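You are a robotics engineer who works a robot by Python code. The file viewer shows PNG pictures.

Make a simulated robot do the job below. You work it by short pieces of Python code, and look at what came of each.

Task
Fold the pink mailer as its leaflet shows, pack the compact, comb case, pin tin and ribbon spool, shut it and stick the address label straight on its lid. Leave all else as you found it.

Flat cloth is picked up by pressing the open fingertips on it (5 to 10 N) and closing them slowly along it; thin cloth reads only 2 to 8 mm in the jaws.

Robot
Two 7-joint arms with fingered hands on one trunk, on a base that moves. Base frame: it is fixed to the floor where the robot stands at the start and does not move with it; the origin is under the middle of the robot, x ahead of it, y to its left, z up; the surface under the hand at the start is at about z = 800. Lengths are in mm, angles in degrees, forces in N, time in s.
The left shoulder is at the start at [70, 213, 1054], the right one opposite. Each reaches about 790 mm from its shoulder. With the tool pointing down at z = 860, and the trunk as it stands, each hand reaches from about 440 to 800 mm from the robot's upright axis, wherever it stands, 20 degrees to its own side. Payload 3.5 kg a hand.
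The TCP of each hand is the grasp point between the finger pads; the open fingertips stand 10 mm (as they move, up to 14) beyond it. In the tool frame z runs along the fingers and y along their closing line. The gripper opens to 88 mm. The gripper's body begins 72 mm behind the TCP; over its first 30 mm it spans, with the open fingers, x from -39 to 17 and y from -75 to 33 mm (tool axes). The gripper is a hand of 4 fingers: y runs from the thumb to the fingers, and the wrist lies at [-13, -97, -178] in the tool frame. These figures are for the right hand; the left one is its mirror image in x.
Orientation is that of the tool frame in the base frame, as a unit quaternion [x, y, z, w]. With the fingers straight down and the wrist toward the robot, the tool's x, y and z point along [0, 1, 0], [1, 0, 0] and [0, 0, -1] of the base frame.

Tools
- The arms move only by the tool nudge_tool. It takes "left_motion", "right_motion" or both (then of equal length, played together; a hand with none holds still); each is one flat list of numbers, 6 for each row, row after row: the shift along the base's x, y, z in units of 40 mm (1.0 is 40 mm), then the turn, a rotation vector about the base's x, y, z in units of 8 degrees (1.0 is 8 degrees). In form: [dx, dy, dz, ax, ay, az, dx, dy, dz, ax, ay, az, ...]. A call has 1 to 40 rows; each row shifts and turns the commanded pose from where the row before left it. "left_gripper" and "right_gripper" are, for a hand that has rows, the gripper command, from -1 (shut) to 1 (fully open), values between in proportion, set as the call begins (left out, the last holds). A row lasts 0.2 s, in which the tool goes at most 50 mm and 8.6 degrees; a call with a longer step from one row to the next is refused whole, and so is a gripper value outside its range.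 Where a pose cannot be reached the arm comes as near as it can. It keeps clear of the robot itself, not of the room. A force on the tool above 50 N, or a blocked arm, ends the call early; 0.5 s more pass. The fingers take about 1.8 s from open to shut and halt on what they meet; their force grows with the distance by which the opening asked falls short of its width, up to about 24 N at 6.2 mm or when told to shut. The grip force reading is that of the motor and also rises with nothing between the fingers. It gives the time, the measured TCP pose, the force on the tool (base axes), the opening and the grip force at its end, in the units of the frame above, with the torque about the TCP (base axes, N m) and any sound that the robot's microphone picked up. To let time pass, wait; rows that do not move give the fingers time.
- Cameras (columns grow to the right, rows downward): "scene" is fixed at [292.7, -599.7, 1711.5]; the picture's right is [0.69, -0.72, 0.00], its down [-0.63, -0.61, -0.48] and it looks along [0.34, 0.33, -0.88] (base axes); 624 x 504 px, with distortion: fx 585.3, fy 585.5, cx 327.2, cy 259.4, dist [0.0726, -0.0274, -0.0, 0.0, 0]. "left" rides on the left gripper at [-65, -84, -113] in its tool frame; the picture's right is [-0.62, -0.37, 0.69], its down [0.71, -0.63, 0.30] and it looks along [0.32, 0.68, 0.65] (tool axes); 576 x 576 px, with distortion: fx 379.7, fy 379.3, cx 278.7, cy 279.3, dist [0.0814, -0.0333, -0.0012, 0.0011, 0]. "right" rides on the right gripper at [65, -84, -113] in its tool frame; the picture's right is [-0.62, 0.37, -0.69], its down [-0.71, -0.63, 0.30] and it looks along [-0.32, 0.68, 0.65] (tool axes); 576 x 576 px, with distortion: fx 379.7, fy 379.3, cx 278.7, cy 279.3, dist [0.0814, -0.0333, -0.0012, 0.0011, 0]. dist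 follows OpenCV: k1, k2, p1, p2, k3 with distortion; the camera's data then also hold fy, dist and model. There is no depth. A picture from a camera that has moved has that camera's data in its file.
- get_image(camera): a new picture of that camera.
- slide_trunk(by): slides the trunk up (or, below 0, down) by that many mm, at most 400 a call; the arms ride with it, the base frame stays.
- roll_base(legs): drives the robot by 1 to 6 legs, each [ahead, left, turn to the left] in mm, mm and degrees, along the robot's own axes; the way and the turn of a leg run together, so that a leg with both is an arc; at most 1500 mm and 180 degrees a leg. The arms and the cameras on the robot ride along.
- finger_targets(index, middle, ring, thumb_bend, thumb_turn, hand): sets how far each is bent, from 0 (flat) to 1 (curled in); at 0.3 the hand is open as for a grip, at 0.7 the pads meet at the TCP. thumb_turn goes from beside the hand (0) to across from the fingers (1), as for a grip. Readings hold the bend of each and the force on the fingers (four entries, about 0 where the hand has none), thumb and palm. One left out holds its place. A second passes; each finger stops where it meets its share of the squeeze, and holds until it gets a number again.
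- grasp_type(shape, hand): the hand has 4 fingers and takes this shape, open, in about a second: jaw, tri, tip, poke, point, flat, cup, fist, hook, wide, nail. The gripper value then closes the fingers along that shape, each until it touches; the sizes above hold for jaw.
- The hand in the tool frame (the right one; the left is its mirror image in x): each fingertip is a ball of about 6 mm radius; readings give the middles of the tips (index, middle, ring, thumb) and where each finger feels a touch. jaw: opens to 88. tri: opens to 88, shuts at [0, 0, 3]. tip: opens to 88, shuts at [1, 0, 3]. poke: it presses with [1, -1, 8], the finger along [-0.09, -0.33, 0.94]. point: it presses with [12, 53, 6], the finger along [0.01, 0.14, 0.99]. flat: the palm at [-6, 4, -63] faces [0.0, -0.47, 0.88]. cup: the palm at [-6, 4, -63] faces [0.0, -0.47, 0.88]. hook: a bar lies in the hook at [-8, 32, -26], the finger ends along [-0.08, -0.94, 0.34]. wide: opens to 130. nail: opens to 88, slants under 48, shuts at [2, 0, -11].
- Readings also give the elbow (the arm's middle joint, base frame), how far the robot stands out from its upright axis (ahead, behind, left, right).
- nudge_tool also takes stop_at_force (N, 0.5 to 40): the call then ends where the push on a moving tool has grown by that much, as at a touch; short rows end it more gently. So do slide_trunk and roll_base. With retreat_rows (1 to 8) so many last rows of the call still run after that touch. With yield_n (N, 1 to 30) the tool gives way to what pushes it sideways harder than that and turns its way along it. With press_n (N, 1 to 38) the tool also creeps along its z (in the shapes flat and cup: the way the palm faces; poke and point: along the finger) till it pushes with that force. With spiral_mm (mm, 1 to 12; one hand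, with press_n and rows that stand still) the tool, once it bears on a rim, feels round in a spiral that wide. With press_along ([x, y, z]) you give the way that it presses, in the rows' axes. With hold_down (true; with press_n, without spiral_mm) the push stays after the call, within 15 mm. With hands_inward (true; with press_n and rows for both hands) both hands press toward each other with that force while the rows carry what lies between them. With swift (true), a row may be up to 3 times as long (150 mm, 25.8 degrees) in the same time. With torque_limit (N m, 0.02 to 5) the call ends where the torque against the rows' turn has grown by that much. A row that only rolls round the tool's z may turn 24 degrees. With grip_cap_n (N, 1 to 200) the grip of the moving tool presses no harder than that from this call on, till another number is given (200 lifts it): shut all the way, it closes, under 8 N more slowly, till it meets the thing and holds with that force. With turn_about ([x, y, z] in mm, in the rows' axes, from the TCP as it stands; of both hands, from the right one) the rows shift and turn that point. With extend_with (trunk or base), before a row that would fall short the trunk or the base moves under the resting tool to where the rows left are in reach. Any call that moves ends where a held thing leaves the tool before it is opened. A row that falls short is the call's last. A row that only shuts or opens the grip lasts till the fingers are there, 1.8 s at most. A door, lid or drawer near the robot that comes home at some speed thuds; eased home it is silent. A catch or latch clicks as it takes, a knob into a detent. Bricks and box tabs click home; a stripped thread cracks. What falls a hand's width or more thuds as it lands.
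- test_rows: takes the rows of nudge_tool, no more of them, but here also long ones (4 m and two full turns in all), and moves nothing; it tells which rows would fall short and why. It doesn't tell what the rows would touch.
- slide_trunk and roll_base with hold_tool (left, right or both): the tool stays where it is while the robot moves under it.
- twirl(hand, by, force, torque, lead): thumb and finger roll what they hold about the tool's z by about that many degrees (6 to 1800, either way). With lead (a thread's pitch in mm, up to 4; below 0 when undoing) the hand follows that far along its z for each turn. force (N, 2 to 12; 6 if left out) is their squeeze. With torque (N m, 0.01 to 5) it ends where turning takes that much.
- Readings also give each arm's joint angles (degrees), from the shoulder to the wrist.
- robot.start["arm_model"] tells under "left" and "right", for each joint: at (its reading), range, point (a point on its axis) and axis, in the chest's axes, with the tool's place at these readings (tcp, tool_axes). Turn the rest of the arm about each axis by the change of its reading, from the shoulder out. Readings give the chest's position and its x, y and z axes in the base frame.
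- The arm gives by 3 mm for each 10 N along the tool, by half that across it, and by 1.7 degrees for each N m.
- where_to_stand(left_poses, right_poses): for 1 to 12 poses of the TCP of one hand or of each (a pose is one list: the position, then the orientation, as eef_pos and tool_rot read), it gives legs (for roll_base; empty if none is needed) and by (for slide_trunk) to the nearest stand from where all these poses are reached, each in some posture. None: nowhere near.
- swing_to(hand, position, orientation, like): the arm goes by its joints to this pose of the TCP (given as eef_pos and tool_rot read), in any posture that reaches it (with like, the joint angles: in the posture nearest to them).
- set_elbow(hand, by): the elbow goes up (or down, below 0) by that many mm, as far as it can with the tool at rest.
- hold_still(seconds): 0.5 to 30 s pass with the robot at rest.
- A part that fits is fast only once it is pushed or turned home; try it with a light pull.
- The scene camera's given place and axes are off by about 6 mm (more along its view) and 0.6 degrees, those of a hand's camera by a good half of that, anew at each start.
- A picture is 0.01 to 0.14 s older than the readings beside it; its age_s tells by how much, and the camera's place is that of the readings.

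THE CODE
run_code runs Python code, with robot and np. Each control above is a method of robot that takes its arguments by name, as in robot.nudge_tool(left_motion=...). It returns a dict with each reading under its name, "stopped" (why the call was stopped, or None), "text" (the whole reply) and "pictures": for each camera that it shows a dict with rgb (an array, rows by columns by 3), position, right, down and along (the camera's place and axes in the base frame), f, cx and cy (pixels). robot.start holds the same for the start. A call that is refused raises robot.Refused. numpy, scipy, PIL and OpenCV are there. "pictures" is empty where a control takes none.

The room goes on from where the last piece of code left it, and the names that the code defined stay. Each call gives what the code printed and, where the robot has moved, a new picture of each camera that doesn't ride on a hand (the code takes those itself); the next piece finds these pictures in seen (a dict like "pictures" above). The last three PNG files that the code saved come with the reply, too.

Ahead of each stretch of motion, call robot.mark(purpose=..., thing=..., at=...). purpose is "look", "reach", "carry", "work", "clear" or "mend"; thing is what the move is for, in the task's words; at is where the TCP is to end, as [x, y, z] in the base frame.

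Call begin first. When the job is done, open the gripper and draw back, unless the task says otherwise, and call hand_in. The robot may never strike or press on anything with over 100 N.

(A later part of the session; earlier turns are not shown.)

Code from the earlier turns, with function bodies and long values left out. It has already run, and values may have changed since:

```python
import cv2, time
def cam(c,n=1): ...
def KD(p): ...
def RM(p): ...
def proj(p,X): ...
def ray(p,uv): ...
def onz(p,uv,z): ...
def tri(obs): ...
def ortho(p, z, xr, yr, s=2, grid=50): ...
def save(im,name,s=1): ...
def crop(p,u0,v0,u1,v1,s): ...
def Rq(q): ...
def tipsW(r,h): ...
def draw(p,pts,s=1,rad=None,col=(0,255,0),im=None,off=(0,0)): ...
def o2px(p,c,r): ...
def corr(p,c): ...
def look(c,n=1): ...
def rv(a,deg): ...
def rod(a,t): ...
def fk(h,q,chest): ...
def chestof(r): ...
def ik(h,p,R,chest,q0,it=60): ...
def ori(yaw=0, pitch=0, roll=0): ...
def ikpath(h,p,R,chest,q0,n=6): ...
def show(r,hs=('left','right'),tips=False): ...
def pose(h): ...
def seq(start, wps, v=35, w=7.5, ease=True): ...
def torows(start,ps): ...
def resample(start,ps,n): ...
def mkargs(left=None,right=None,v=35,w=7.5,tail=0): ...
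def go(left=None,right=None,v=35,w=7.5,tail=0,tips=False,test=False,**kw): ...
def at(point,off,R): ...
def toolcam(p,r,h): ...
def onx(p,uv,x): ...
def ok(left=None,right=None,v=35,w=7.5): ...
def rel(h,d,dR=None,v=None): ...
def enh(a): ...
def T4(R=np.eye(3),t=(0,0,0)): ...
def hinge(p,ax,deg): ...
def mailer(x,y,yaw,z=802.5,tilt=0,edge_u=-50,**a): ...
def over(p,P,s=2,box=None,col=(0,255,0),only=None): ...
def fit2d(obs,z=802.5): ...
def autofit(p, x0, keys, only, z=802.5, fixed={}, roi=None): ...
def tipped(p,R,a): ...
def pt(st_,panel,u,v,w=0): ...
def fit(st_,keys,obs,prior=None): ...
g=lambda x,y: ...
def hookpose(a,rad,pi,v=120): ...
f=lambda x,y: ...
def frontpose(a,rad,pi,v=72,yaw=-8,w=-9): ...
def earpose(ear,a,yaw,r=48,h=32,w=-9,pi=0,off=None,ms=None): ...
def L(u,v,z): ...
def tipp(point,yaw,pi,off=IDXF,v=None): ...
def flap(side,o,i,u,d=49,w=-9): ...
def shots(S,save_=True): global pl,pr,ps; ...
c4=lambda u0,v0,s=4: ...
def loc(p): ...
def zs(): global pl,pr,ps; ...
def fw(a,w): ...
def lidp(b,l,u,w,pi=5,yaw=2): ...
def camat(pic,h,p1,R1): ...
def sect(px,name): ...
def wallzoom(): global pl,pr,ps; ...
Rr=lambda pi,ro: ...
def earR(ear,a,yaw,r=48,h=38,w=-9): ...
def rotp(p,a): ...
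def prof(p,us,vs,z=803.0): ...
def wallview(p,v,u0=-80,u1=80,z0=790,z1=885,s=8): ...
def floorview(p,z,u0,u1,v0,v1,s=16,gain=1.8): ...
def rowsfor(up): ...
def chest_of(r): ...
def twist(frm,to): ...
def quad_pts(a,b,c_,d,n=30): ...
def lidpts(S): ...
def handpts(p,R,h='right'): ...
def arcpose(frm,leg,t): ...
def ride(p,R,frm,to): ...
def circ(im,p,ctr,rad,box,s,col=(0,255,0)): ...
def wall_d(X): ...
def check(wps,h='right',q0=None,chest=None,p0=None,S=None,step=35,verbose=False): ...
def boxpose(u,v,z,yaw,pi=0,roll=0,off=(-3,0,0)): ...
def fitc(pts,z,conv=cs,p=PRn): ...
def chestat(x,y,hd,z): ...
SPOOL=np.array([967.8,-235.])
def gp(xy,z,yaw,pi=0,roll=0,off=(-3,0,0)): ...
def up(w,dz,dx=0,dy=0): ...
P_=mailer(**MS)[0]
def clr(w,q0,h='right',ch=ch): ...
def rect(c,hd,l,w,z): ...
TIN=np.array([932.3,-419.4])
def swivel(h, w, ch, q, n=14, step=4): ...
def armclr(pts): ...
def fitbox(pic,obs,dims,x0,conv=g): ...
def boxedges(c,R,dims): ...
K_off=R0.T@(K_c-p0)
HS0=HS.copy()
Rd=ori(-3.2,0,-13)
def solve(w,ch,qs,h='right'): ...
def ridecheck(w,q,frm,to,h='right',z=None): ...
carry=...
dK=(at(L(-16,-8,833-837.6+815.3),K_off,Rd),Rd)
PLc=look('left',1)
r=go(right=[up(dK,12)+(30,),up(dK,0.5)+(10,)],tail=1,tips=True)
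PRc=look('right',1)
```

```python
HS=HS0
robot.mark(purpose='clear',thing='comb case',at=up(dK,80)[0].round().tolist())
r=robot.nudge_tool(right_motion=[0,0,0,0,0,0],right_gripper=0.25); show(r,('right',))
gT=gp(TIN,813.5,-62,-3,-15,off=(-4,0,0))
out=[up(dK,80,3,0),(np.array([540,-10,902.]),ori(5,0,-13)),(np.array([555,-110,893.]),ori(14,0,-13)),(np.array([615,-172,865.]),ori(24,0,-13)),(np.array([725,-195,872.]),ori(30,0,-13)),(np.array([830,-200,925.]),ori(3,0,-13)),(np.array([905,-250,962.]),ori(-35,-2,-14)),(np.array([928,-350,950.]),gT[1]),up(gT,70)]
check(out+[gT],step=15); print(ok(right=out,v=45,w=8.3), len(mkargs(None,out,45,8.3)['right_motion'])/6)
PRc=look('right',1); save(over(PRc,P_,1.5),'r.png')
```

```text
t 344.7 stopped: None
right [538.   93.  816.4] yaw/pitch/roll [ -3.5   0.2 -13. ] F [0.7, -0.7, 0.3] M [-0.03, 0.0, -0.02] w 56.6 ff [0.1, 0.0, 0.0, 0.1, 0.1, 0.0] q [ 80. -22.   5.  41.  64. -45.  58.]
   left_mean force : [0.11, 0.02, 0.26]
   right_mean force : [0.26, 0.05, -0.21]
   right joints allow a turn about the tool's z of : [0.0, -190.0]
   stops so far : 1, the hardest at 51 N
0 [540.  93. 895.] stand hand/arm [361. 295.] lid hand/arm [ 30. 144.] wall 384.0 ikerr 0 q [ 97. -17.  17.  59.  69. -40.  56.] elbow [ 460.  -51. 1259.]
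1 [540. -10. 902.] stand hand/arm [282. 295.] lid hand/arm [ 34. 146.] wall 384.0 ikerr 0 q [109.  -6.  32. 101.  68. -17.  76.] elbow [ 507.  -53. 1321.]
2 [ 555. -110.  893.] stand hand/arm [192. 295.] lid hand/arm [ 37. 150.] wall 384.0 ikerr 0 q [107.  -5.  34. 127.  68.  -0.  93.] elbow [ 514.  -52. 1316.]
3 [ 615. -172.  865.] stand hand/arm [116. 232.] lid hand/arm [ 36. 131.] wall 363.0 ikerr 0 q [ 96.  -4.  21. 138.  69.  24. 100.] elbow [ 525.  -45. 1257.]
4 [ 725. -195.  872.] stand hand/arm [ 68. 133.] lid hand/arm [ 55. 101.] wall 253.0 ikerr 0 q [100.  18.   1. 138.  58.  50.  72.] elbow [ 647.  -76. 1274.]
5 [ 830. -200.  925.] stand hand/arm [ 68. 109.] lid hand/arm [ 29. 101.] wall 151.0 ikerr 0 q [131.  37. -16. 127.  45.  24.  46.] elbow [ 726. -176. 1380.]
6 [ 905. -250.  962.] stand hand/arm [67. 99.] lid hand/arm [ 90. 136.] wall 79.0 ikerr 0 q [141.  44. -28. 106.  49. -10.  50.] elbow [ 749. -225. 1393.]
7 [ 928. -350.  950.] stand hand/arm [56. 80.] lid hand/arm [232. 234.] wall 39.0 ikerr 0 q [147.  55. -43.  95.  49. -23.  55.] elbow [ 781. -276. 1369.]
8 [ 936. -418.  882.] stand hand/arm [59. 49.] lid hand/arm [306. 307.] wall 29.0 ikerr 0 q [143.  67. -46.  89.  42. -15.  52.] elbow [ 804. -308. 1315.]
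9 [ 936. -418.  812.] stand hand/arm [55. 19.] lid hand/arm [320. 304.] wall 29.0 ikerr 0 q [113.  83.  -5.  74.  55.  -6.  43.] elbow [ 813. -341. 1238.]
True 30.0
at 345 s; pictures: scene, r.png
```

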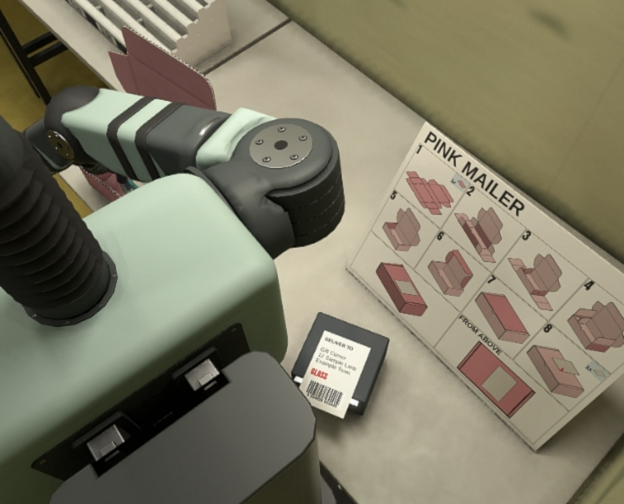

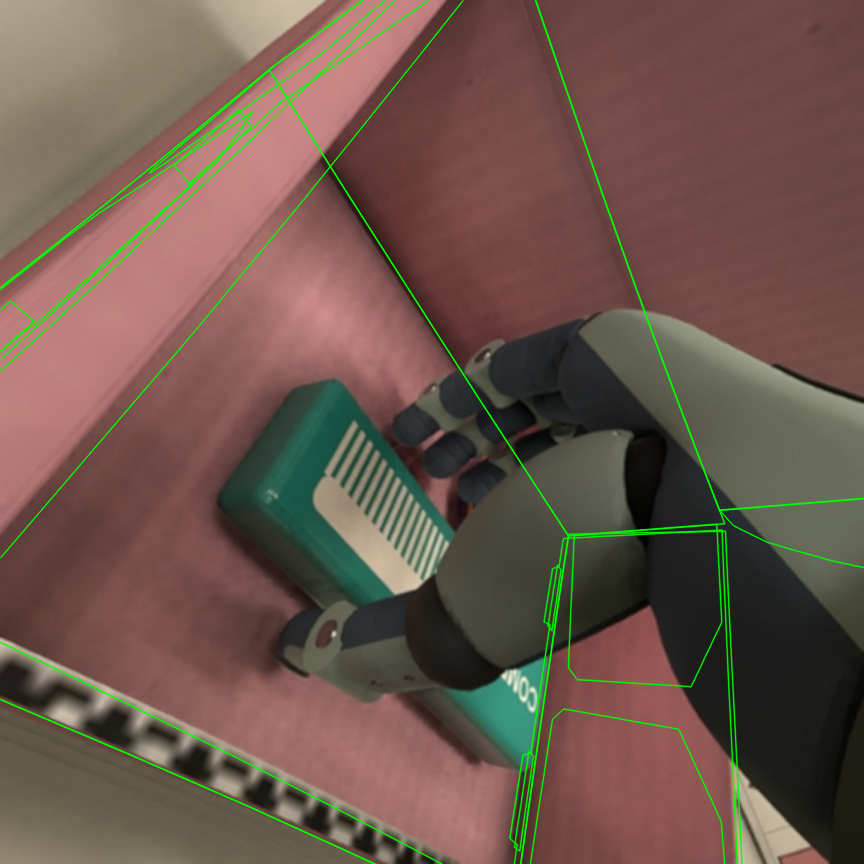

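```python
robot.mark(purpose='reach',thing='pin tin',at=gT[0].round().tolist())
r=go(right=out,v=45,w=8.3,right_gripper=0.55); print(r['right_elbow'])
check([gT])
PR_t1=look('right',2); im=cv2.resize(PR_t1['rgb'],None,fx=2,fy=2,interpolation=cv2.INTER_CUBIC)
for z in (801,818): cv2.polylines(im,[((proj(PR_t1,rect(TIN,37,75,46,z))+.5)*2).round().astype(np.int32)],True,(255,0,0),1)
save(im,'r.png')
```

```text
t 351.8 stopped: None
left [  90.    25.4 1064.8] yaw/pitch/roll [27.2 -0.4 -0.1] F [-0.4, -0.2, 0.6] M [-0.01, -0.01, -0.02] w 35.6 ff [0.1, 0.1, 0.1, 0.1, 0.1, 0.0] q [168.  81.  18. 131.  51. -16. -93.]
right [ 937.7 -417.   880.9] yaw/pitch/roll [-61.9  -3.1 -14.9] F [0.4, 0.1, -0.2] M [-0.03, -0.03, 0.01] w 68.4 ff [0.0, 0.0, 0.1, 0.1, 0.0, 0.0] q [144.  67. -47.  90.  42. -15.  53.]
   right joints allow a turn about the tool's z of : [90.0, -130.0]
   stops so far : 1, the hardest at 51 N
[809.0, -306.8, 1316.1]
0 [ 936. -418.  812.] stand hand/arm [55. 20.] lid hand/arm [320. 306.] wall 28.0 ikerr 0 q [118.  84.  -9.  75.  56.  -5.  43.] elbow [ 816. -345. 1239.]
at 352 s; pictures: scene, r.png
```

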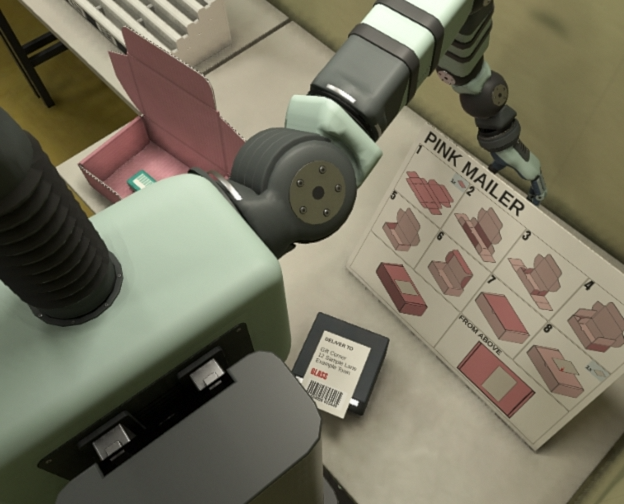

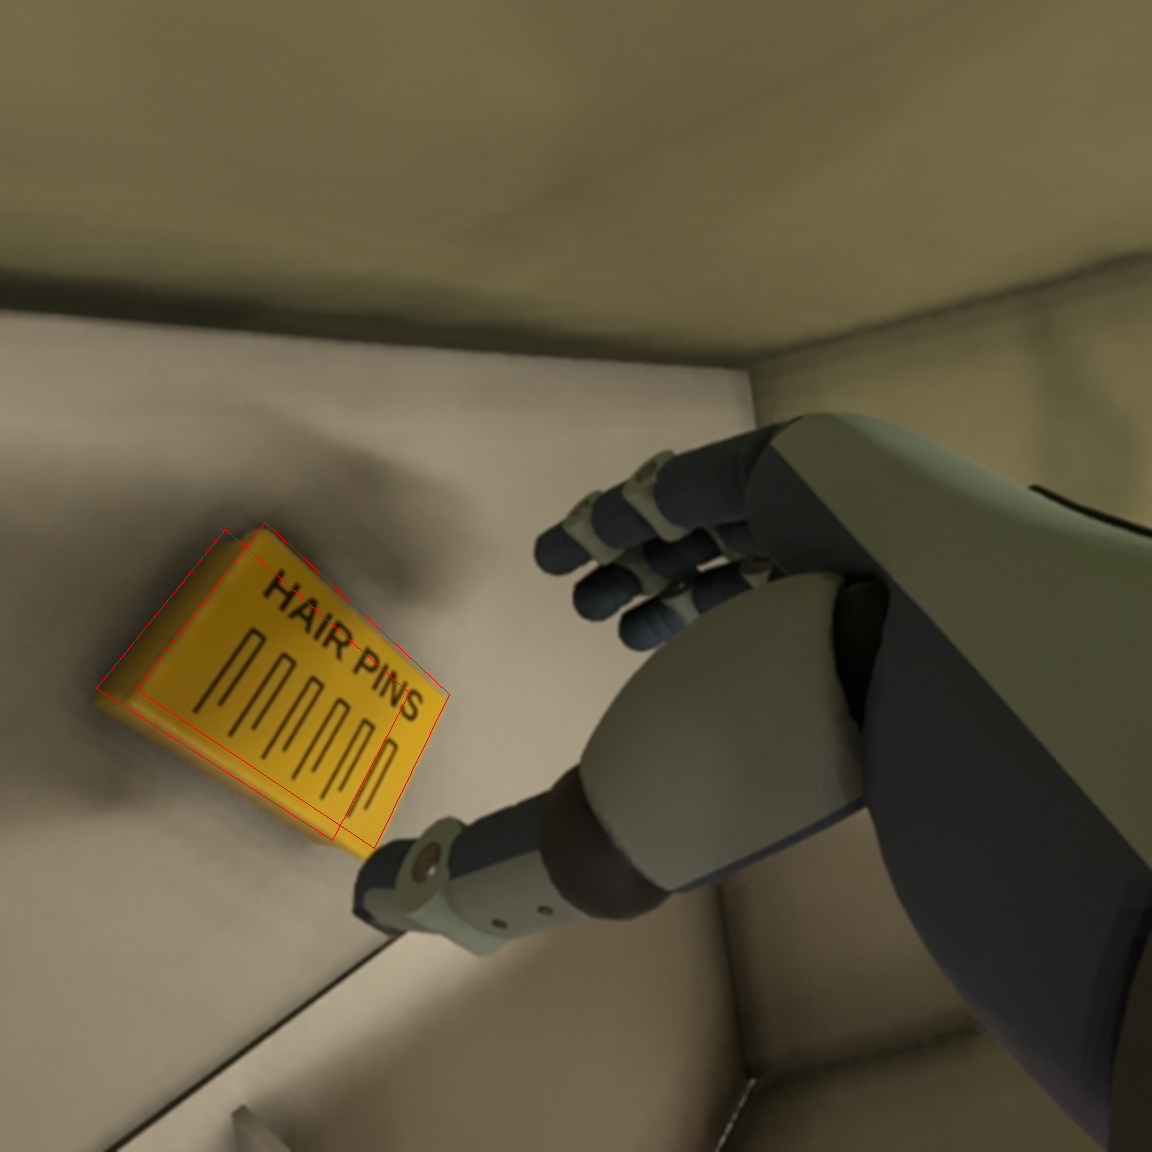

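```python
gT=(np.array([934.5,-416.3,813.4]),gT[1])
r=go(right=[up(gT,14)+(28,),gT+(12,)],tail=0,tips=True); print(r['right_elbow'],r.get('right_touch'))
if r['stopped'] is None and max(r['right_finger forces'])<3 and abs(r['right_eef_pos'][2]-813.4)<2.5:
    r=robot.nudge_tool(right_motion=[0]*6,right_gripper=-1,grip_cap_n=18); show(r,('right',),tips=True); print(r['right_grip_force'])
PR_t2=look('right',2); save(PR_t2['rgb'],'r.png',2)
```

```text
t 353.1 stopped: None
left [  90.    25.7 1064.8] yaw/pitch/roll [27.2 -0.5 -0.1] F [0.7, -0.3, -0.5] M [0.01, 0.0, 0.03] w 35.6 ff [0.0, 0.0, 0.0, 0.0, 0.0, 0.0] q [169.  80.  18. 130.  51. -16. -92.]
   bend [0.54, 0.54, 0.54, 0.53, 1.0] tips [[-5.1, 24.0, 4.8], [8.4, 22.9, 3.4], [22.8, 24.5, 0.2], [0.5, -24.8, 1.9]] 
   W [[113.6, 32.1, 1059.8], [106.5, 43.6, 1061.2], [101.4, 57.2, 1064.4], [67.7, 14.8, 1063.1]]
right [ 931.5 -416.7  814.6] yaw/pitch/roll [-61.9  -2.9 -15.3] F [1.1, 0.2, -0.1] M [0.01, -0.02, 0.01] w 68.4 ff [0.0, 0.0, 0.0, 0.0, 0.1, 0.0] q [124.  81. -17.  78.  54.  -7.  45.]
   bend [0.39, 0.4, 0.39, 0.39, 0.99] tips [[5.1, 40.3, 3.3], [-9.8, 39.4, 3.4], [-22.1, 40.7, -0.2], [0.1, -41.3, 2.6]] 
   W [[953.5, -450.4, 808.1], [940.3, -456.4, 812.0], [931.4, -462.8, 818.6], [912.0, -380.2, 814.1]]
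   right joints allow a turn about the tool's z of : [0.0, -140.0]
   stops so far : 1, the hardest at 51 N
[811.7, -338.7, 1245.8] None
t 354.6 stopped: None
right [ 931.2 -416.3  814.7] yaw/pitch/roll [-61.9  -3.  -15.3] F [0.7, 0.0, 0.6] M [0.02, -0.01, 0.01] w 46.2 ff [0.3, 0.1, 0.0, 0.0, 0.3, 0.0] q [124.  81. -17.  78.  53.  -7.  45.]
   bend [0.52, 0.5, 0.48, 0.47, 0.99] tips [[5.1, 25.7, 3.8], [-9.6, 28.6, 4.4], [-23.3, 29.8, 0.0], [1.1, -32.6, 3.1]] 
   W [[946.3, -437.1, 808.4], [935.0, -446.4, 811.5], [925.0, -453.3, 819.3], [916.4, -387.1, 813.1]]
   left_mean force : [-0.11, -0.13, -0.1]
   right_mean force : [0.13, -0.15, -0.1]
   right_touch : [[5.1, 20.7, 3.8], None, None, None]
   right joints allow a turn about the tool's z of : [0.0, -140.0]
   stops so far : 1, the hardest at 51 N
0.0
at 355 s; pictures: scene, r.png
```

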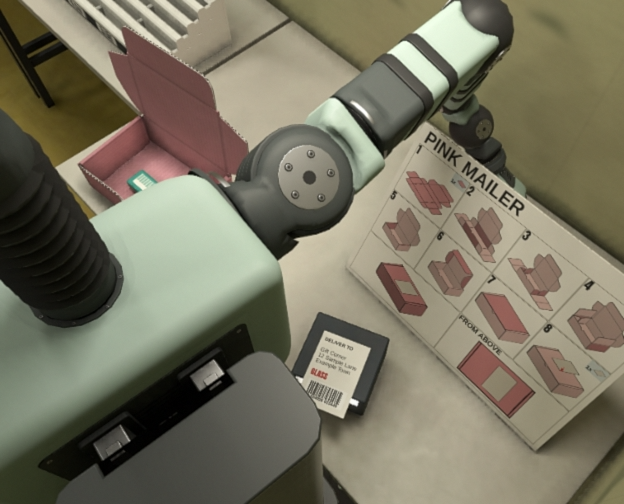

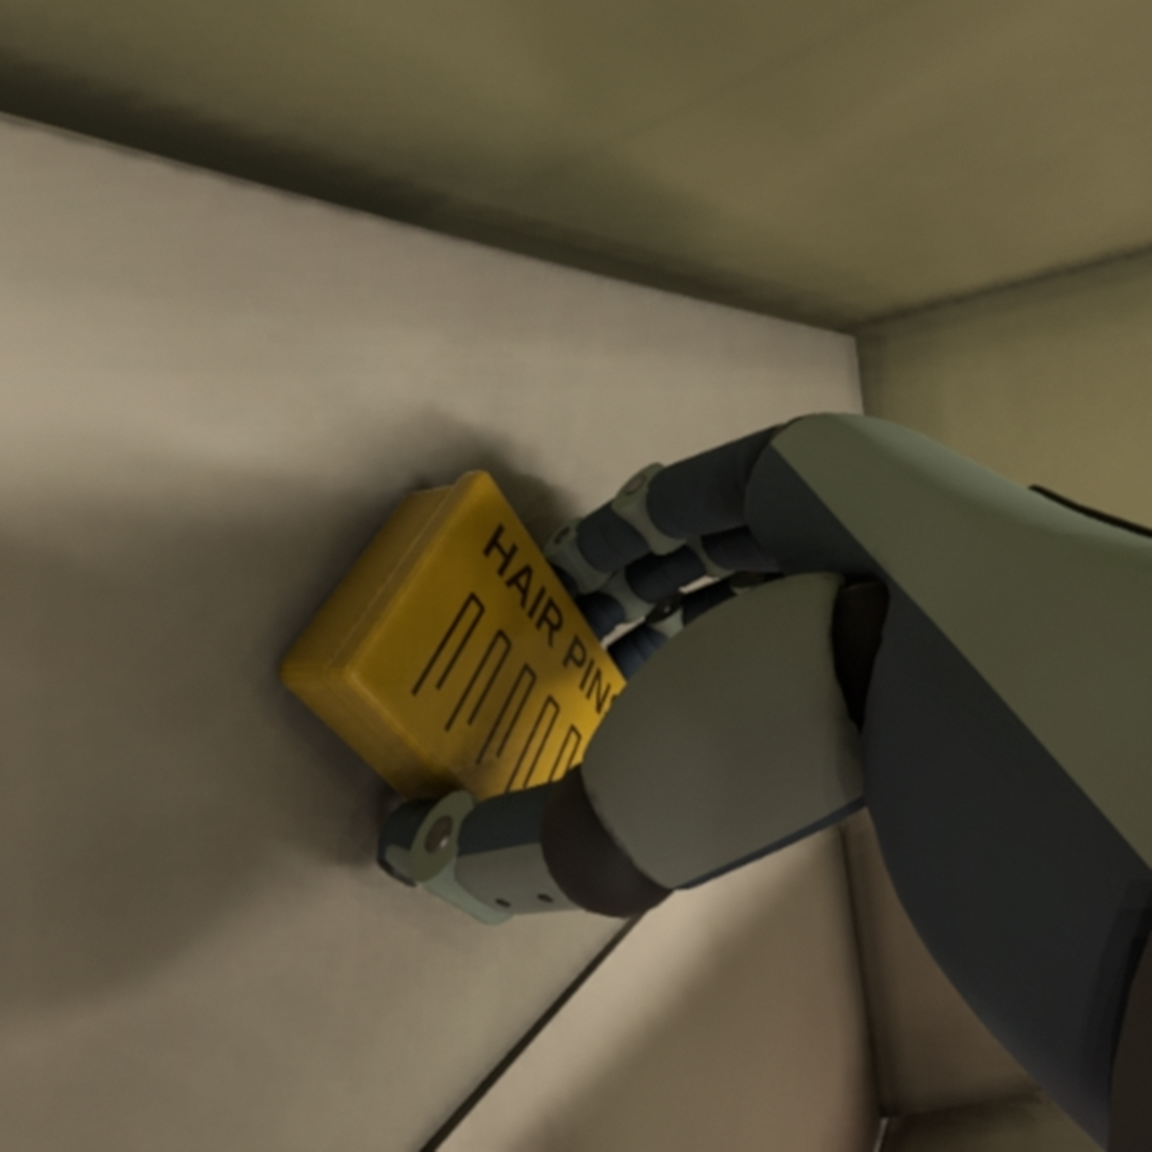

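```python
robot.mark(purpose='carry',thing='pin tin',at=L(-13,8,832).round().tolist())
r=robot.nudge_tool(right_motion=[0]*24+[0,0,0.15,0,0,0, 0,0,0.25,0,0,0, 0,0,0.25,0,0,0]); show(r,('right',),tips=True)
print(r['right_grip_force'])
PR_t3=look('right',2); save(PR_t3['rgb'],'r.png',2)
```

```text
t 356.5 stopped: None
right [ 932.7 -415.3  841.2] yaw/pitch/roll [-61.9  -3.  -15.3] F [0.0, -0.4, 0.1] M [-0.02, 0.03, 0.02] w 37.7 ff [10.8, 5.6, 2.4, 0.0, 18.2, 0.0] q [135.  74. -35.  84.  47. -11.  50.]
   bend [0.54, 0.53, 0.52, 0.54, 0.99] tips [[5.1, 24.2, 2.9], [-8.5, 25.0, 3.3], [-23.0, 27.8, -0.2], [0.5, -29.4, 3.0]] 
   W [[947.4, -434.7, 835.8], [936.1, -441.6, 839.0], [925.9, -450.4, 846.0], [918.9, -389.2, 839.7]]
   right_touch : [[5.0, 19.5, 4.3], [-10.9, 20.8, 2.0], [-23.8, 23.4, 0.2], [1.8, -26.0, 0.4]]
   right joints allow a turn about the tool's z of : [80.0, -140.0]
   stops so far : 1, the hardest at 51 N
17.8
at 356 s; pictures: scene, r.png
```

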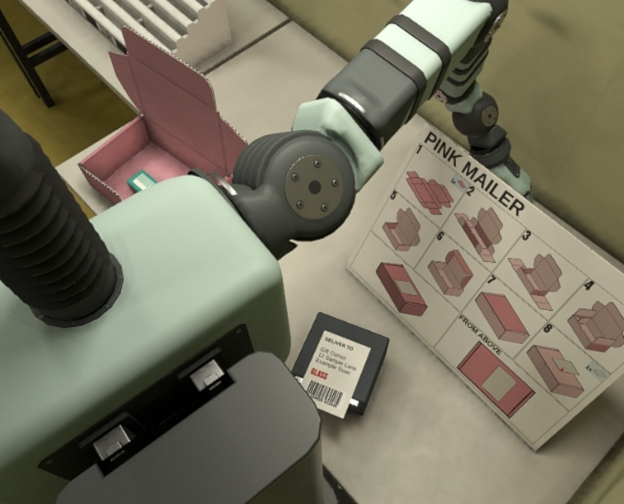

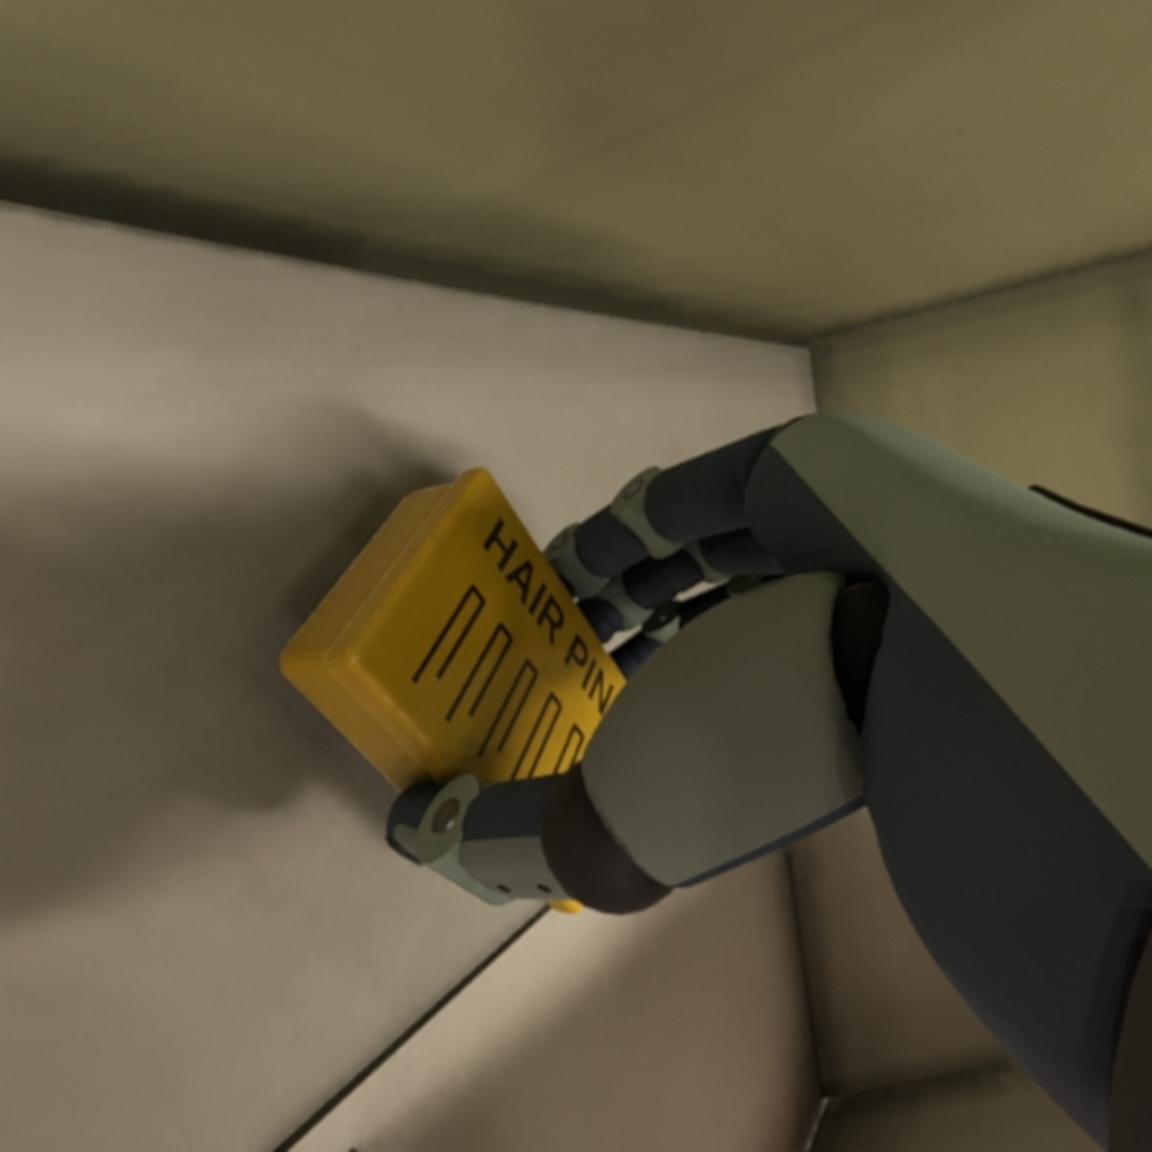

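```python
p0,R0=pose('right')
print(onz(PR_t3,[g(*q) for q in ((482,469),(352,668),(578,910))],844.5).round(1))
T_off=R0.T@(np.array([932.7,-416.5,835.5])-p0)
Rt=ori(-2.5,-3,-15.3); dT=(at(L(-13,2,817+9+0.8),T_off,Rt),Rt); print(loc(dT[0]))
carry=[(np.array([931,-412,900.]),R0),(np.array([926,-350,952.]),R0),(np.array([905,-250,962.]),ori(-35,-3,-15)),(np.array([830,-200,925.]),ori(3,-3,-15)),(np.array([725,-195,872.]),ori(30,-3,-15)),(np.array([615,-172,865.]),ori(24,-3,-15)),(np.array([555,-115,895.]),ori(14,-3,-15)),(np.array([541,-10,903.]),ori(4,-3,-15)),up(dT,62,2,-3),up(dT,12)+(30,),dT+(10,)]
check(carry,step=15); n=len(mkargs(None,carry,45,8.3,1)['right_motion'])/6; print(n,ok(right=carry,v=45,w=8.3))
```

```text
[[ 975.4 -417.4  844.5]
 [ 949.6 -378.6  844.5]
 [ 883.5 -420.2  844.5]]
[[-14.    2.7  30. ]]
0 [ 931. -412.  900.] stand hand/arm [57. 37.] lid hand/arm [319. 311.] wall 32.0 ikerr 0 q [147.  63. -50.  93.  42. -16.  53.] elbow [ 801. -304. 1333.]
1 [ 926. -350.  952.] stand hand/arm [58. 56.] lid hand/arm [303. 305.] wall 35.0 ikerr 0 q [148.  54. -43.  97.  49. -23.  55.] elbow [ 781. -277. 1371.]
2 [ 905. -250.  962.] stand hand/arm [57. 80.] lid hand/arm [224. 226.] wall 53.0 ikerr 0 q [141.  43. -28. 106.  49. -12.  49.] elbow [ 750. -226. 1392.]
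3 [ 830. -200.  925.] stand hand/arm [ 69. 102.] lid hand/arm [ 76. 129.] wall 88.0 ikerr 0 q [132.  37. -17. 126.  44.  18.  42.] elbow [ 727. -181. 1384.]
4 [ 725. -195.  872.] stand hand/arm [ 69. 114.] lid hand/arm [24. 95.] wall 163.0 ikerr 0 q [106.  21.   1. 138.  53.  45.  61.] elbow [ 661.  -87. 1294.]
5 [ 615. -172.  865.] stand hand/arm [ 77. 149.] lid hand/arm [52. 95.] wall 267.0 ikerr 0 q [100.  -2.  21. 137.  64.  22.  92.] elbow [ 540.  -49. 1275.]
6 [ 555. -115.  895.] stand hand/arm [126. 249.] lid hand/arm [ 37. 127.] wall 374.0 ikerr 0 q [110.  -4.  33. 128.  64.  -3.  90.] elbow [ 523.  -58. 1327.]
7 [541. -10. 903.] stand hand/arm [199. 291.] lid hand/arm [ 37. 142.] wall 381.0 ikerr 0 q [110.  -6.  31. 100.  65. -21.  74.] elbow [ 514.  -58. 1326.]
8 [537.  68. 894.] stand hand/arm [292. 291.] lid hand/arm [ 38. 140.] wall 381.0 ikerr 0 q [101. -14.  21.  68.  66. -38.  60.] elbow [ 477.  -52. 1278.]
9 [535.  71. 844.] stand hand/arm [343. 291.] lid hand/arm [ 37. 138.] wall 381.0 ikerr 0 q [ 92. -17.  16.  58.  64. -39.  60.] elbow [ 467.  -53. 1229.]
10 [535.  71. 832.] stand hand/arm [341. 291.] lid hand/arm [ 36. 138.] wall 381.0 ikerr 0 q [ 89. -17.  15.  55.  63. -39.  59.] elbow [ 464.  -54. 1217.]
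32.0 True
at 356 s; pictures: scene
```

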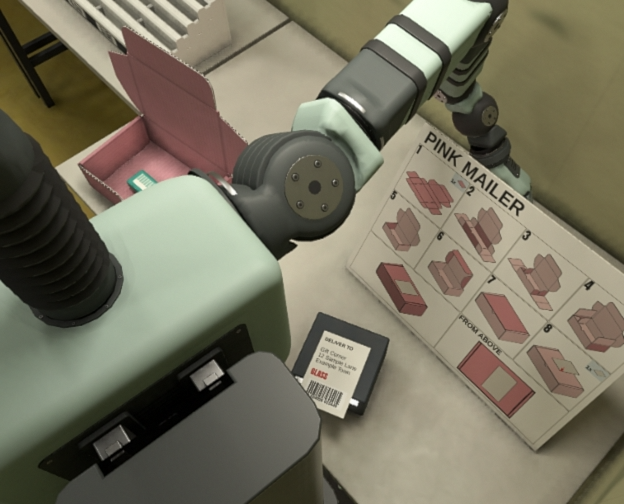

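```python
r=go(right=carry,v=45,w=8.3,tail=1,tips=True); print(r['right_elbow'])
PRc=look('right',1); save(over(PRc,P_,1.5),'r.png'); PLc=look('left',2); save(crop(PLc,250,0,500,180,4),'l.png')
```

```text
t 363.2 stopped: None
left [  87.    27.2 1063.3] yaw/pitch/roll [27.2 -0.3 -0.2] F [-0.1, 0.4, -0.7] M [-0.01, -0.01, 0.01] w 35.6 ff [0.1, 0.0, 0.0, 0.0, 0.0, 0.1] q [169.  81.  18. 131.  51. -16. -92.]
   bend [0.54, 0.54, 0.54, 0.53, 1.0] tips [[-5.1, 24.0, 4.8], [8.4, 22.9, 3.4], [22.8, 24.5, 0.2], [0.5, -24.8, 1.9]] 
   W [[110.7, 33.6, 1058.4], [103.5, 45.1, 1059.8], [98.4, 58.7, 1062.9], [64.7, 16.3, 1061.5]]
right [532.8  71.7 834.4] yaw/pitch/roll [ -2.4  -2.6 -15. ] F [-0.2, -1.2, 4.8] M [0.02, -0.1, -0.02] w 37.3 ff [11.0, 5.1, 1.8, 0.1, 17.8, 0.1] q [ 90. -17.  16.  58.  63. -38.  62.]
   bend [0.54, 0.53, 0.52, 0.55, 1.0] tips [[5.4, 22.9, 2.9], [-10.1, 24.8, 3.0], [-23.0, 27.8, -0.2], [0.6, -29.2, 1.2]] 
   W [[555.7, 75.0, 829.2], [557.0, 59.9, 833.0], [559.6, 48.1, 839.3], [503.6, 73.5, 834.4]]
   right_touch : [[5.1, 20.8, 2.8], [-10.4, 20.9, 2.8], [-22.8, 23.5, -0.9], [1.0, -25.4, -0.4]]
   right joints allow a turn about the tool's z of : [10.0, -210.0]
   stops so far : 1, the hardest at 51 N
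[467.0, -53.2, 1224.3]
at 363 s; pictures: scene, r.png, l.png
```

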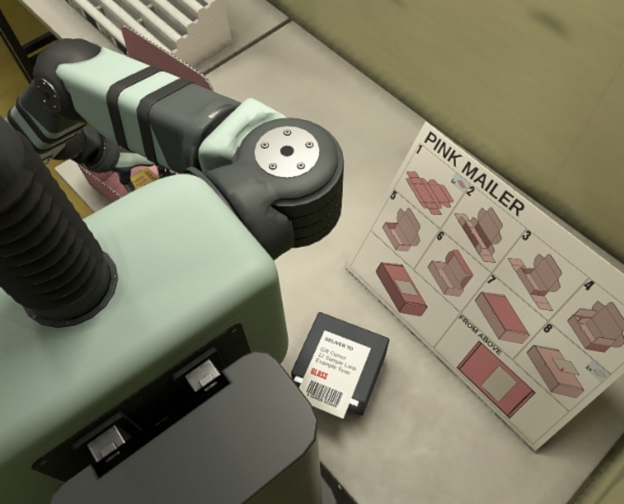

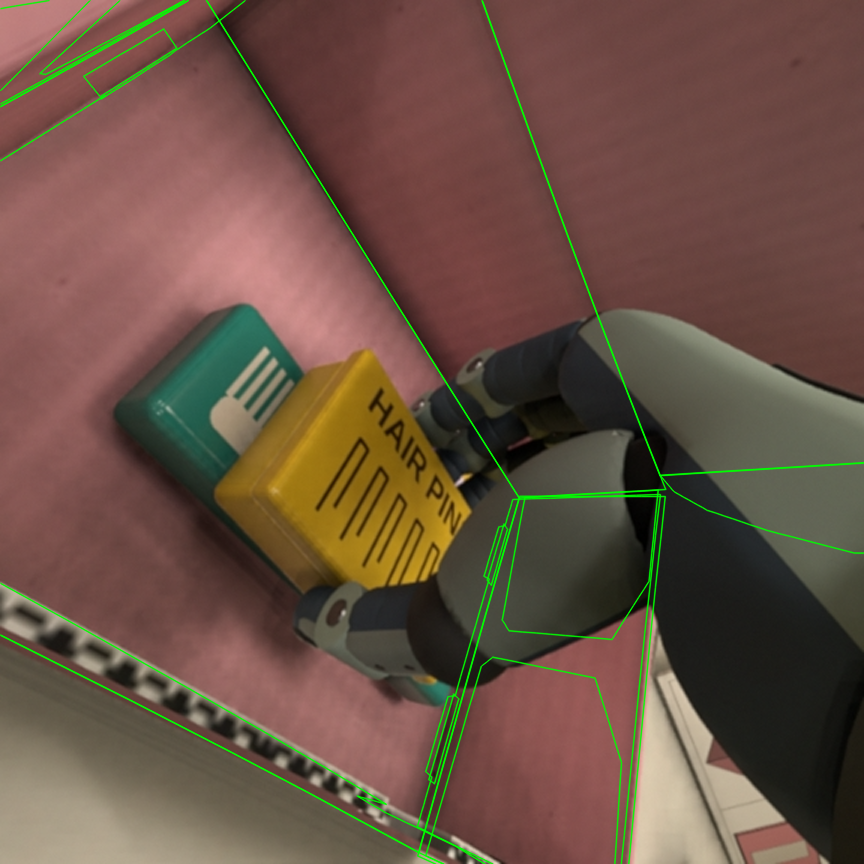

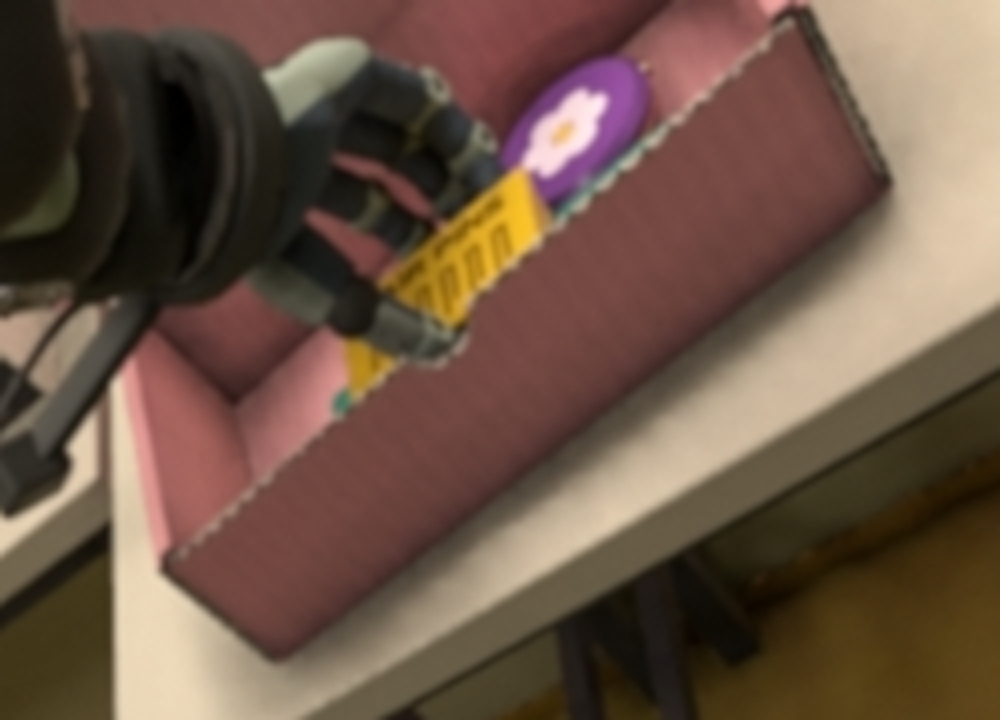

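```python
robot.mark(purpose='clear',thing='pin tin',at=up(dT,64)[0].round().tolist())
r=robot.nudge_tool(right_motion=[0,0,0,0,0,0],right_gripper=0.45); show(r,('right',))
gS=gp(SPOOL,816,-42,0,-10,off=(-3,0,0))
out=[up(dT,62,2,-3),(np.array([540,-10,902.]),ori(5,0,-13)),(np.array([555,-110,893.]),ori(14,0,-13)),(np.array([615,-172,865.]),ori(24,0,-13)),(np.array([725,-195,868.]),ori(30,0,-13)),(np.array([830,-205,885.]),ori(5,0,-11)),(np.array([925,-222,885.]),ori(-32,0,-10)),up(gS,45)]
check(out+[gS],step=15); print(ok(right=out+[gS],v=45,w=8.3), len(mkargs(None,out,45,8.3)['right_motion'])/6)
PRc=look('right',1); save(over(PRc,P_,1.5),'r.png')
```

```text
t 366.2 stopped: None
right [533.4  71.9 834.7] yaw/pitch/roll [ -2.3  -3.  -15. ] F [-0.3, 0.0, -0.9] M [-0.01, -0.03, -0.04] w 63.4 ff [0.1, 0.0, 0.0, 0.0, 0.0, 0.1] q [ 91. -17.  16.  59.  62. -37.  61.]
   left_mean force : [-0.12, -0.15, 0.07]
   right_mean force : [0.15, -0.11, 0.19]
   right joints allow a turn about the tool's z of : [10.0, -210.0]
   stops so far : 1, the hardest at 51 N
0 [537.  68. 894.] stand hand/arm [343. 295.] lid hand/arm [ 37. 139.] wall 383.0 ikerr 0 q [101. -14.  21.  69.  65. -38.  61.] elbow [ 475.  -50. 1281.]
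1 [540. -10. 902.] stand hand/arm [282. 295.] lid hand/arm [ 39. 142.] wall 383.0 ikerr 0 q [110.  -8.  30. 101.  65. -18.  77.] elbow [ 500.  -56. 1325.]
2 [ 555. -110.  893.] stand hand/arm [192. 295.] lid hand/arm [ 37. 152.] wall 383.0 ikerr 0 q [109.  -7.  32. 127.  65.  -1.  93.] elbow [ 505.  -55. 1321.]
3 [ 615. -172.  865.] stand hand/arm [116. 232.] lid hand/arm [ 36. 131.] wall 363.0 ikerr 0 q [ 97.  -6.  19. 138.  66.  24. 100.] elbow [ 515.  -46. 1262.]
4 [ 725. -195.  868.] stand hand/arm [ 67. 131.] lid hand/arm [55. 99.] wall 253.0 ikerr 0 q [100.  15.  -1. 137.  55.  50.  72.] elbow [ 634.  -71. 1271.]
5 [ 830. -205.  885.] stand hand/arm [62. 85.] lid hand/arm [30. 97.] wall 150.0 ikerr 0 q [120.  36. -16. 124.  37.  31.  48.] elbow [ 725. -152. 1343.]
6 [ 925. -222.  885.] stand hand/arm [62. 83.] lid hand/arm [ 78. 116.] wall 61.0 ikerr 0 q [119.  45. -17.  96.  41.  -4.  56.] elbow [ 756. -183. 1326.]
7 [ 970. -233.  860.] stand hand/arm [105. 100.] lid hand/arm [193. 195.] wall 18.0 ikerr 0 q [107.  49. -13.  77.  40. -17.  56.] elbow [ 768. -186. 1280.]
8 [ 970. -233.  815.] stand hand/arm [120.  90.] lid hand/arm [224. 191.] wall 18.0 ikerr 0 q [ 94.  48.  -7.  70.  36. -18.  59.] elbow [ 764. -180. 1236.]
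True 24.0
at 366 s; pictures: scene, r.png
```

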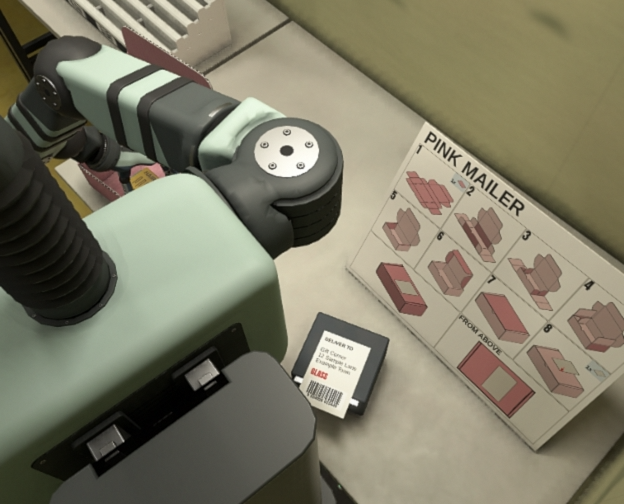

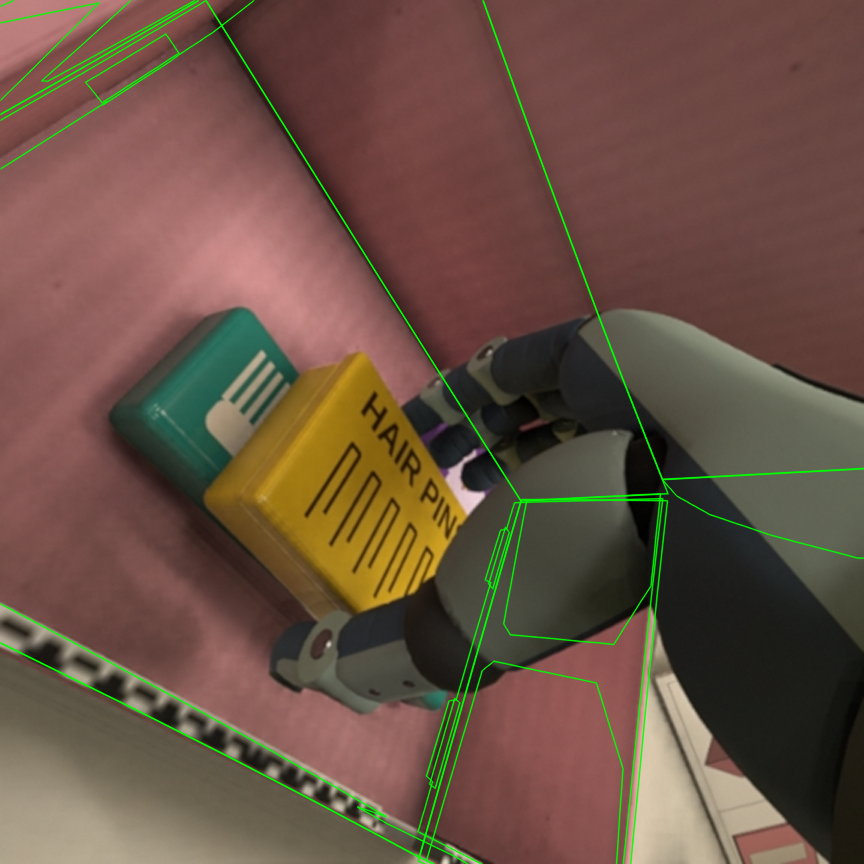

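```python
gS=gp(SPOOL,816,-47,0,-9,off=(-3,0,0)); out[-1]=up(gS,40); out[-2]=(np.array([925,-222,882.]),ori(-35,0,-10))
robot.mark(purpose='reach',thing='ribbon spool',at=gS[0].round().tolist())
r=go(right=out,v=45,w=8.3,right_gripper=0.62); print(r['right_elbow'])
PR_s1=look('right',2); box=np.array([0,0,576,576]); im=crop(PR_s1,*box,2).copy()
for z in (801,827): circ(im,PR_s1,[*SPOOL,z],25.8,box,2)
save(im,'r.png')
```

```text
t 372.4 stopped: None
left [  89.5   26.2 1064.3] yaw/pitch/roll [27.2 -0.4 -0.2] F [0.0, -0.3, -0.1] M [0.03, 0.01, 0.0] w 35.6 ff [0.1, 0.0, 0.0, 0.0, 0.0, 0.0] q [169.  81.  18. 131.  52. -16. -92.]
right [ 970.2 -234.9  853.1] yaw/pitch/roll [-47.3   0.2  -9.1] F [-0.3, -0.3, 0.3] M [0.01, -0.01, -0.01] w 71.0 ff [0.0, 0.0, 0.0, 0.0, 0.1, 0.1] q [106.  49. -12.  76.  40. -20.  60.]
   right joints allow a turn about the tool's z of : [60.0, -140.0]
   stops so far : 1, the hardest at 51 N
[766.7, -187.8, 1269.6]
at 372 s; pictures: scene, r.png
```

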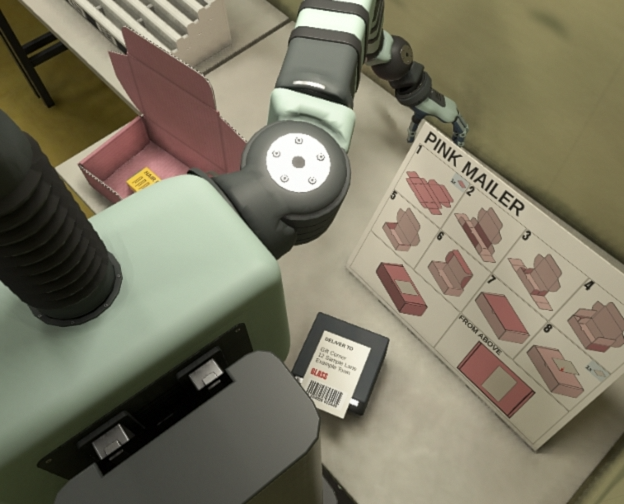

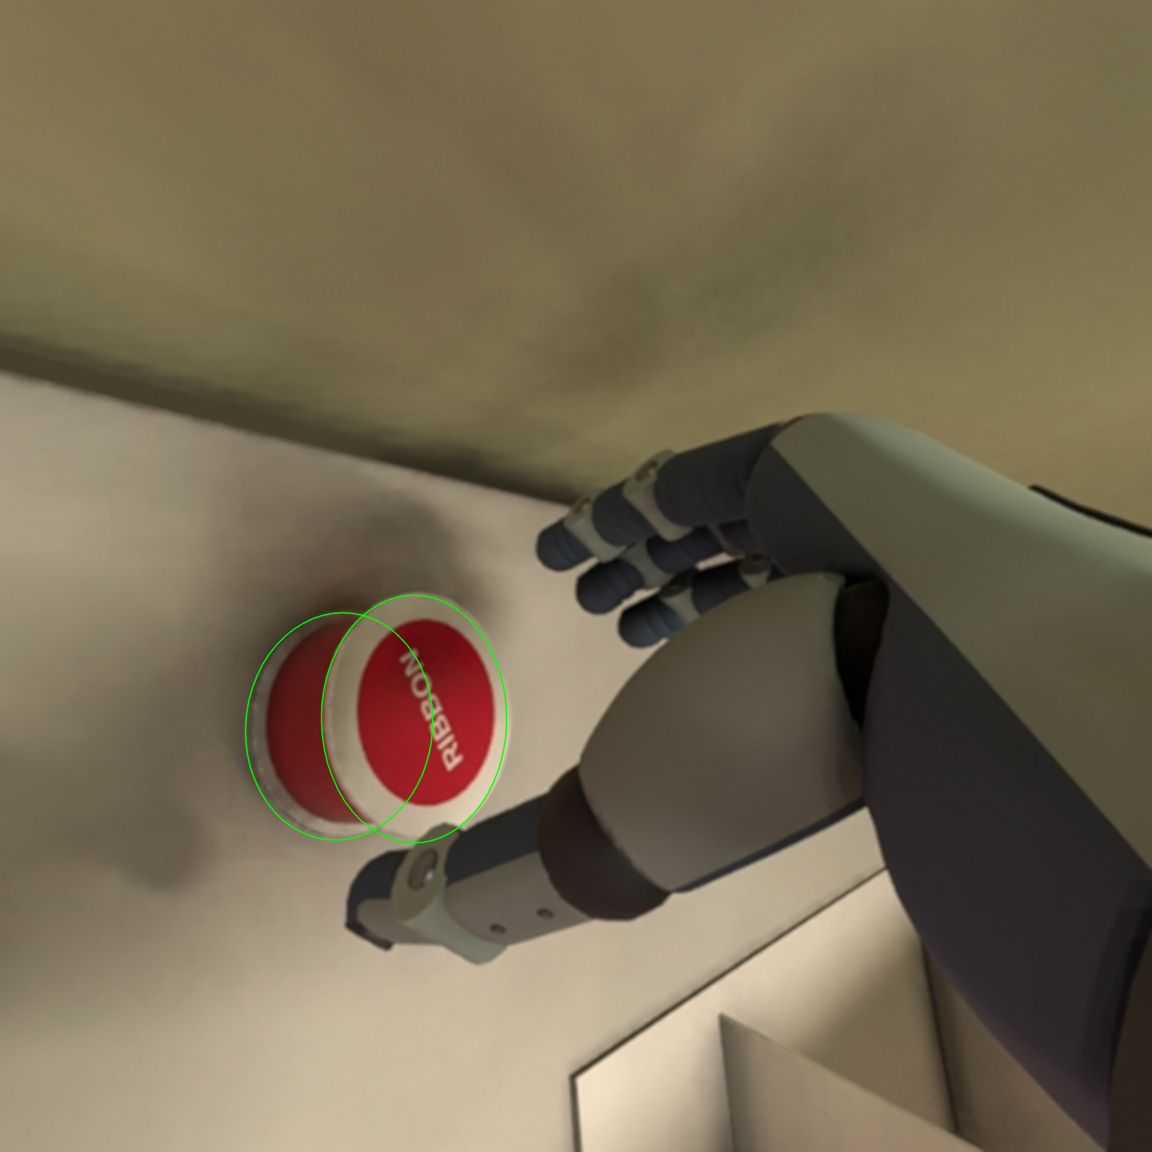

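```python
gS=gp(SPOOL+[0.5,-0.3],817.5,-47,0,-9,off=(-3,0,0))
r=go(right=[gS+(18,)],tips=True)
if r['stopped'] is None and max(r['right_finger forces'])<3:
    r=robot.nudge_tool(right_motion=[0]*6,right_gripper=-1,grip_cap_n=16); show(r,('right',),tips=True); print(r['right_grip_force']); zS=r['right_eef_pos'][2]
    robot.mark(purpose='carry',thing='ribbon spool',at=L(36,46,820).round().tolist())
    r=robot.nudge_tool(right_motion=[0]*18+[0,0,0.15,0,0,0, -0.1,0,0.3,0,0,0, -0.2,0.05,0.35,0,0,0]); show(r,('right',),tips=True); print(r['right_grip_force'])
PR_s2=look('right',2); save(PR_s2['rgb'],'r.png',2)
```

```text
t 373.6 stopped: None
left [  89.5   26.1 1064.4] yaw/pitch/roll [27.2 -0.4 -0.1] F [0.4, 1.5, 0.0] M [0.01, 0.0, -0.01] w 35.6 ff [0.0, 0.0, 0.1, 0.0, 0.0, 0.1] q [169.  81.  18. 131.  52. -16. -92.]
   bend [0.54, 0.54, 0.54, 0.53, 1.0] tips [[-5.1, 24.0, 4.8], [8.4, 22.9, 3.4], [22.8, 24.5, 0.2], [0.5, -24.8, 1.9]] 
   W [[113.2, 32.5, 1059.5], [106.0, 44.0, 1060.8], [100.9, 57.6, 1064.0], [67.2, 15.2, 1062.7]]
right [ 970.  -234.6  816.4] yaw/pitch/roll [-46.9  -0.3  -9.2] F [1.0, 1.0, 0.4] M [0.0, 0.0, -0.03] w 71.0 ff [0.0, 0.1, 0.1, 0.1, 0.1, 0.0] q [ 95.  49.  -7.  70.  37. -21.  62.]
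   bend [0.37, 0.38, 0.38, 0.38, 0.98] tips [[5.3, 42.0, 3.7], [-10.1, 42.2, 3.4], [-22.5, 40.7, 0.6], [-0.1, -42.7, 1.6]] 
   W [[1002.0, -262.1, 811.7], [991.1, -272.6, 814.4], [981.5, -279.6, 819.2], [940.6, -203.6, 815.1]]
   right joints allow a turn about the tool's z of : [50.0, -130.0]
   stops so far : 1, the hardest at 51 N
t 375.3 stopped: None
right [ 970.1 -234.6  816.6] yaw/pitch/roll [-46.9  -0.3  -9.2] F [-0.2, 0.6, -0.1] M [-0.01, -0.02, -0.04] w 41.9 ff [1.1, 0.7, 0.1, 0.0, 2.0, 0.0] q [ 95.  49.  -7.  70.  37. -21.  62.]
   bend [0.52, 0.51, 0.56, 0.5, 1.0] tips [[4.5, 26.5, 3.9], [-8.3, 27.6, 3.5], [-23.0, 21.4, 0.4], [0.1, -28.6, 3.1]] 
   W [[991.0, -251.3, 811.9], [982.5, -260.7, 814.3], [968.1, -265.8, 819.8], [950.3, -214.0, 813.7]]
   left_mean force : [-0.04, -0.12, -0.19]
   right_mean force : [0.14, -0.08, 0.11]
   right_touch : [[4.1, 21.3, 3.4], [-9.6, 21.6, 3.3], None, [-0.5, -24.3, 2.1]]
   right joints allow a turn about the tool's z of : [50.0, -130.0]
   stops so far : 1, the hardest at 51 N
16.1
t 377.0 stopped: None
right [ 960.2 -232.2  849.7] yaw/pitch/roll [-46.9  -0.3  -9.2] F [-0.2, -0.3, -0.2] M [0.0, 0.01, 0.03] w 36.9 ff [8.2, 6.4, 1.8, 0.0, 16.2, 0.0] q [106.  49. -12.  78.  41. -18.  61.]
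   bend [0.52, 0.52, 0.58, 0.55, 1.0] tips [[5.9, 24.9, 2.7], [-8.6, 25.8, 2.7], [-22.3, 18.7, -0.1], [1.3, -27.8, 2.2]] 
   W [[981.1, -246.7, 845.9], [971.3, -257.1, 848.3], [956.9, -260.9, 853.3], [941.9, -211.2, 847.5]]
   right_touch : [[5.3, 22.4, 4.1], [-7.6, 21.9, 3.1], [-19.3, 17.6, -0.8], [0.3, -23.8, 1.7]]
   right joints allow a turn about the tool's z of : [60.0, -140.0]
   stops so far : 1, the hardest at 51 N
16.0
at 377 s; pictures: scene, r.png
```

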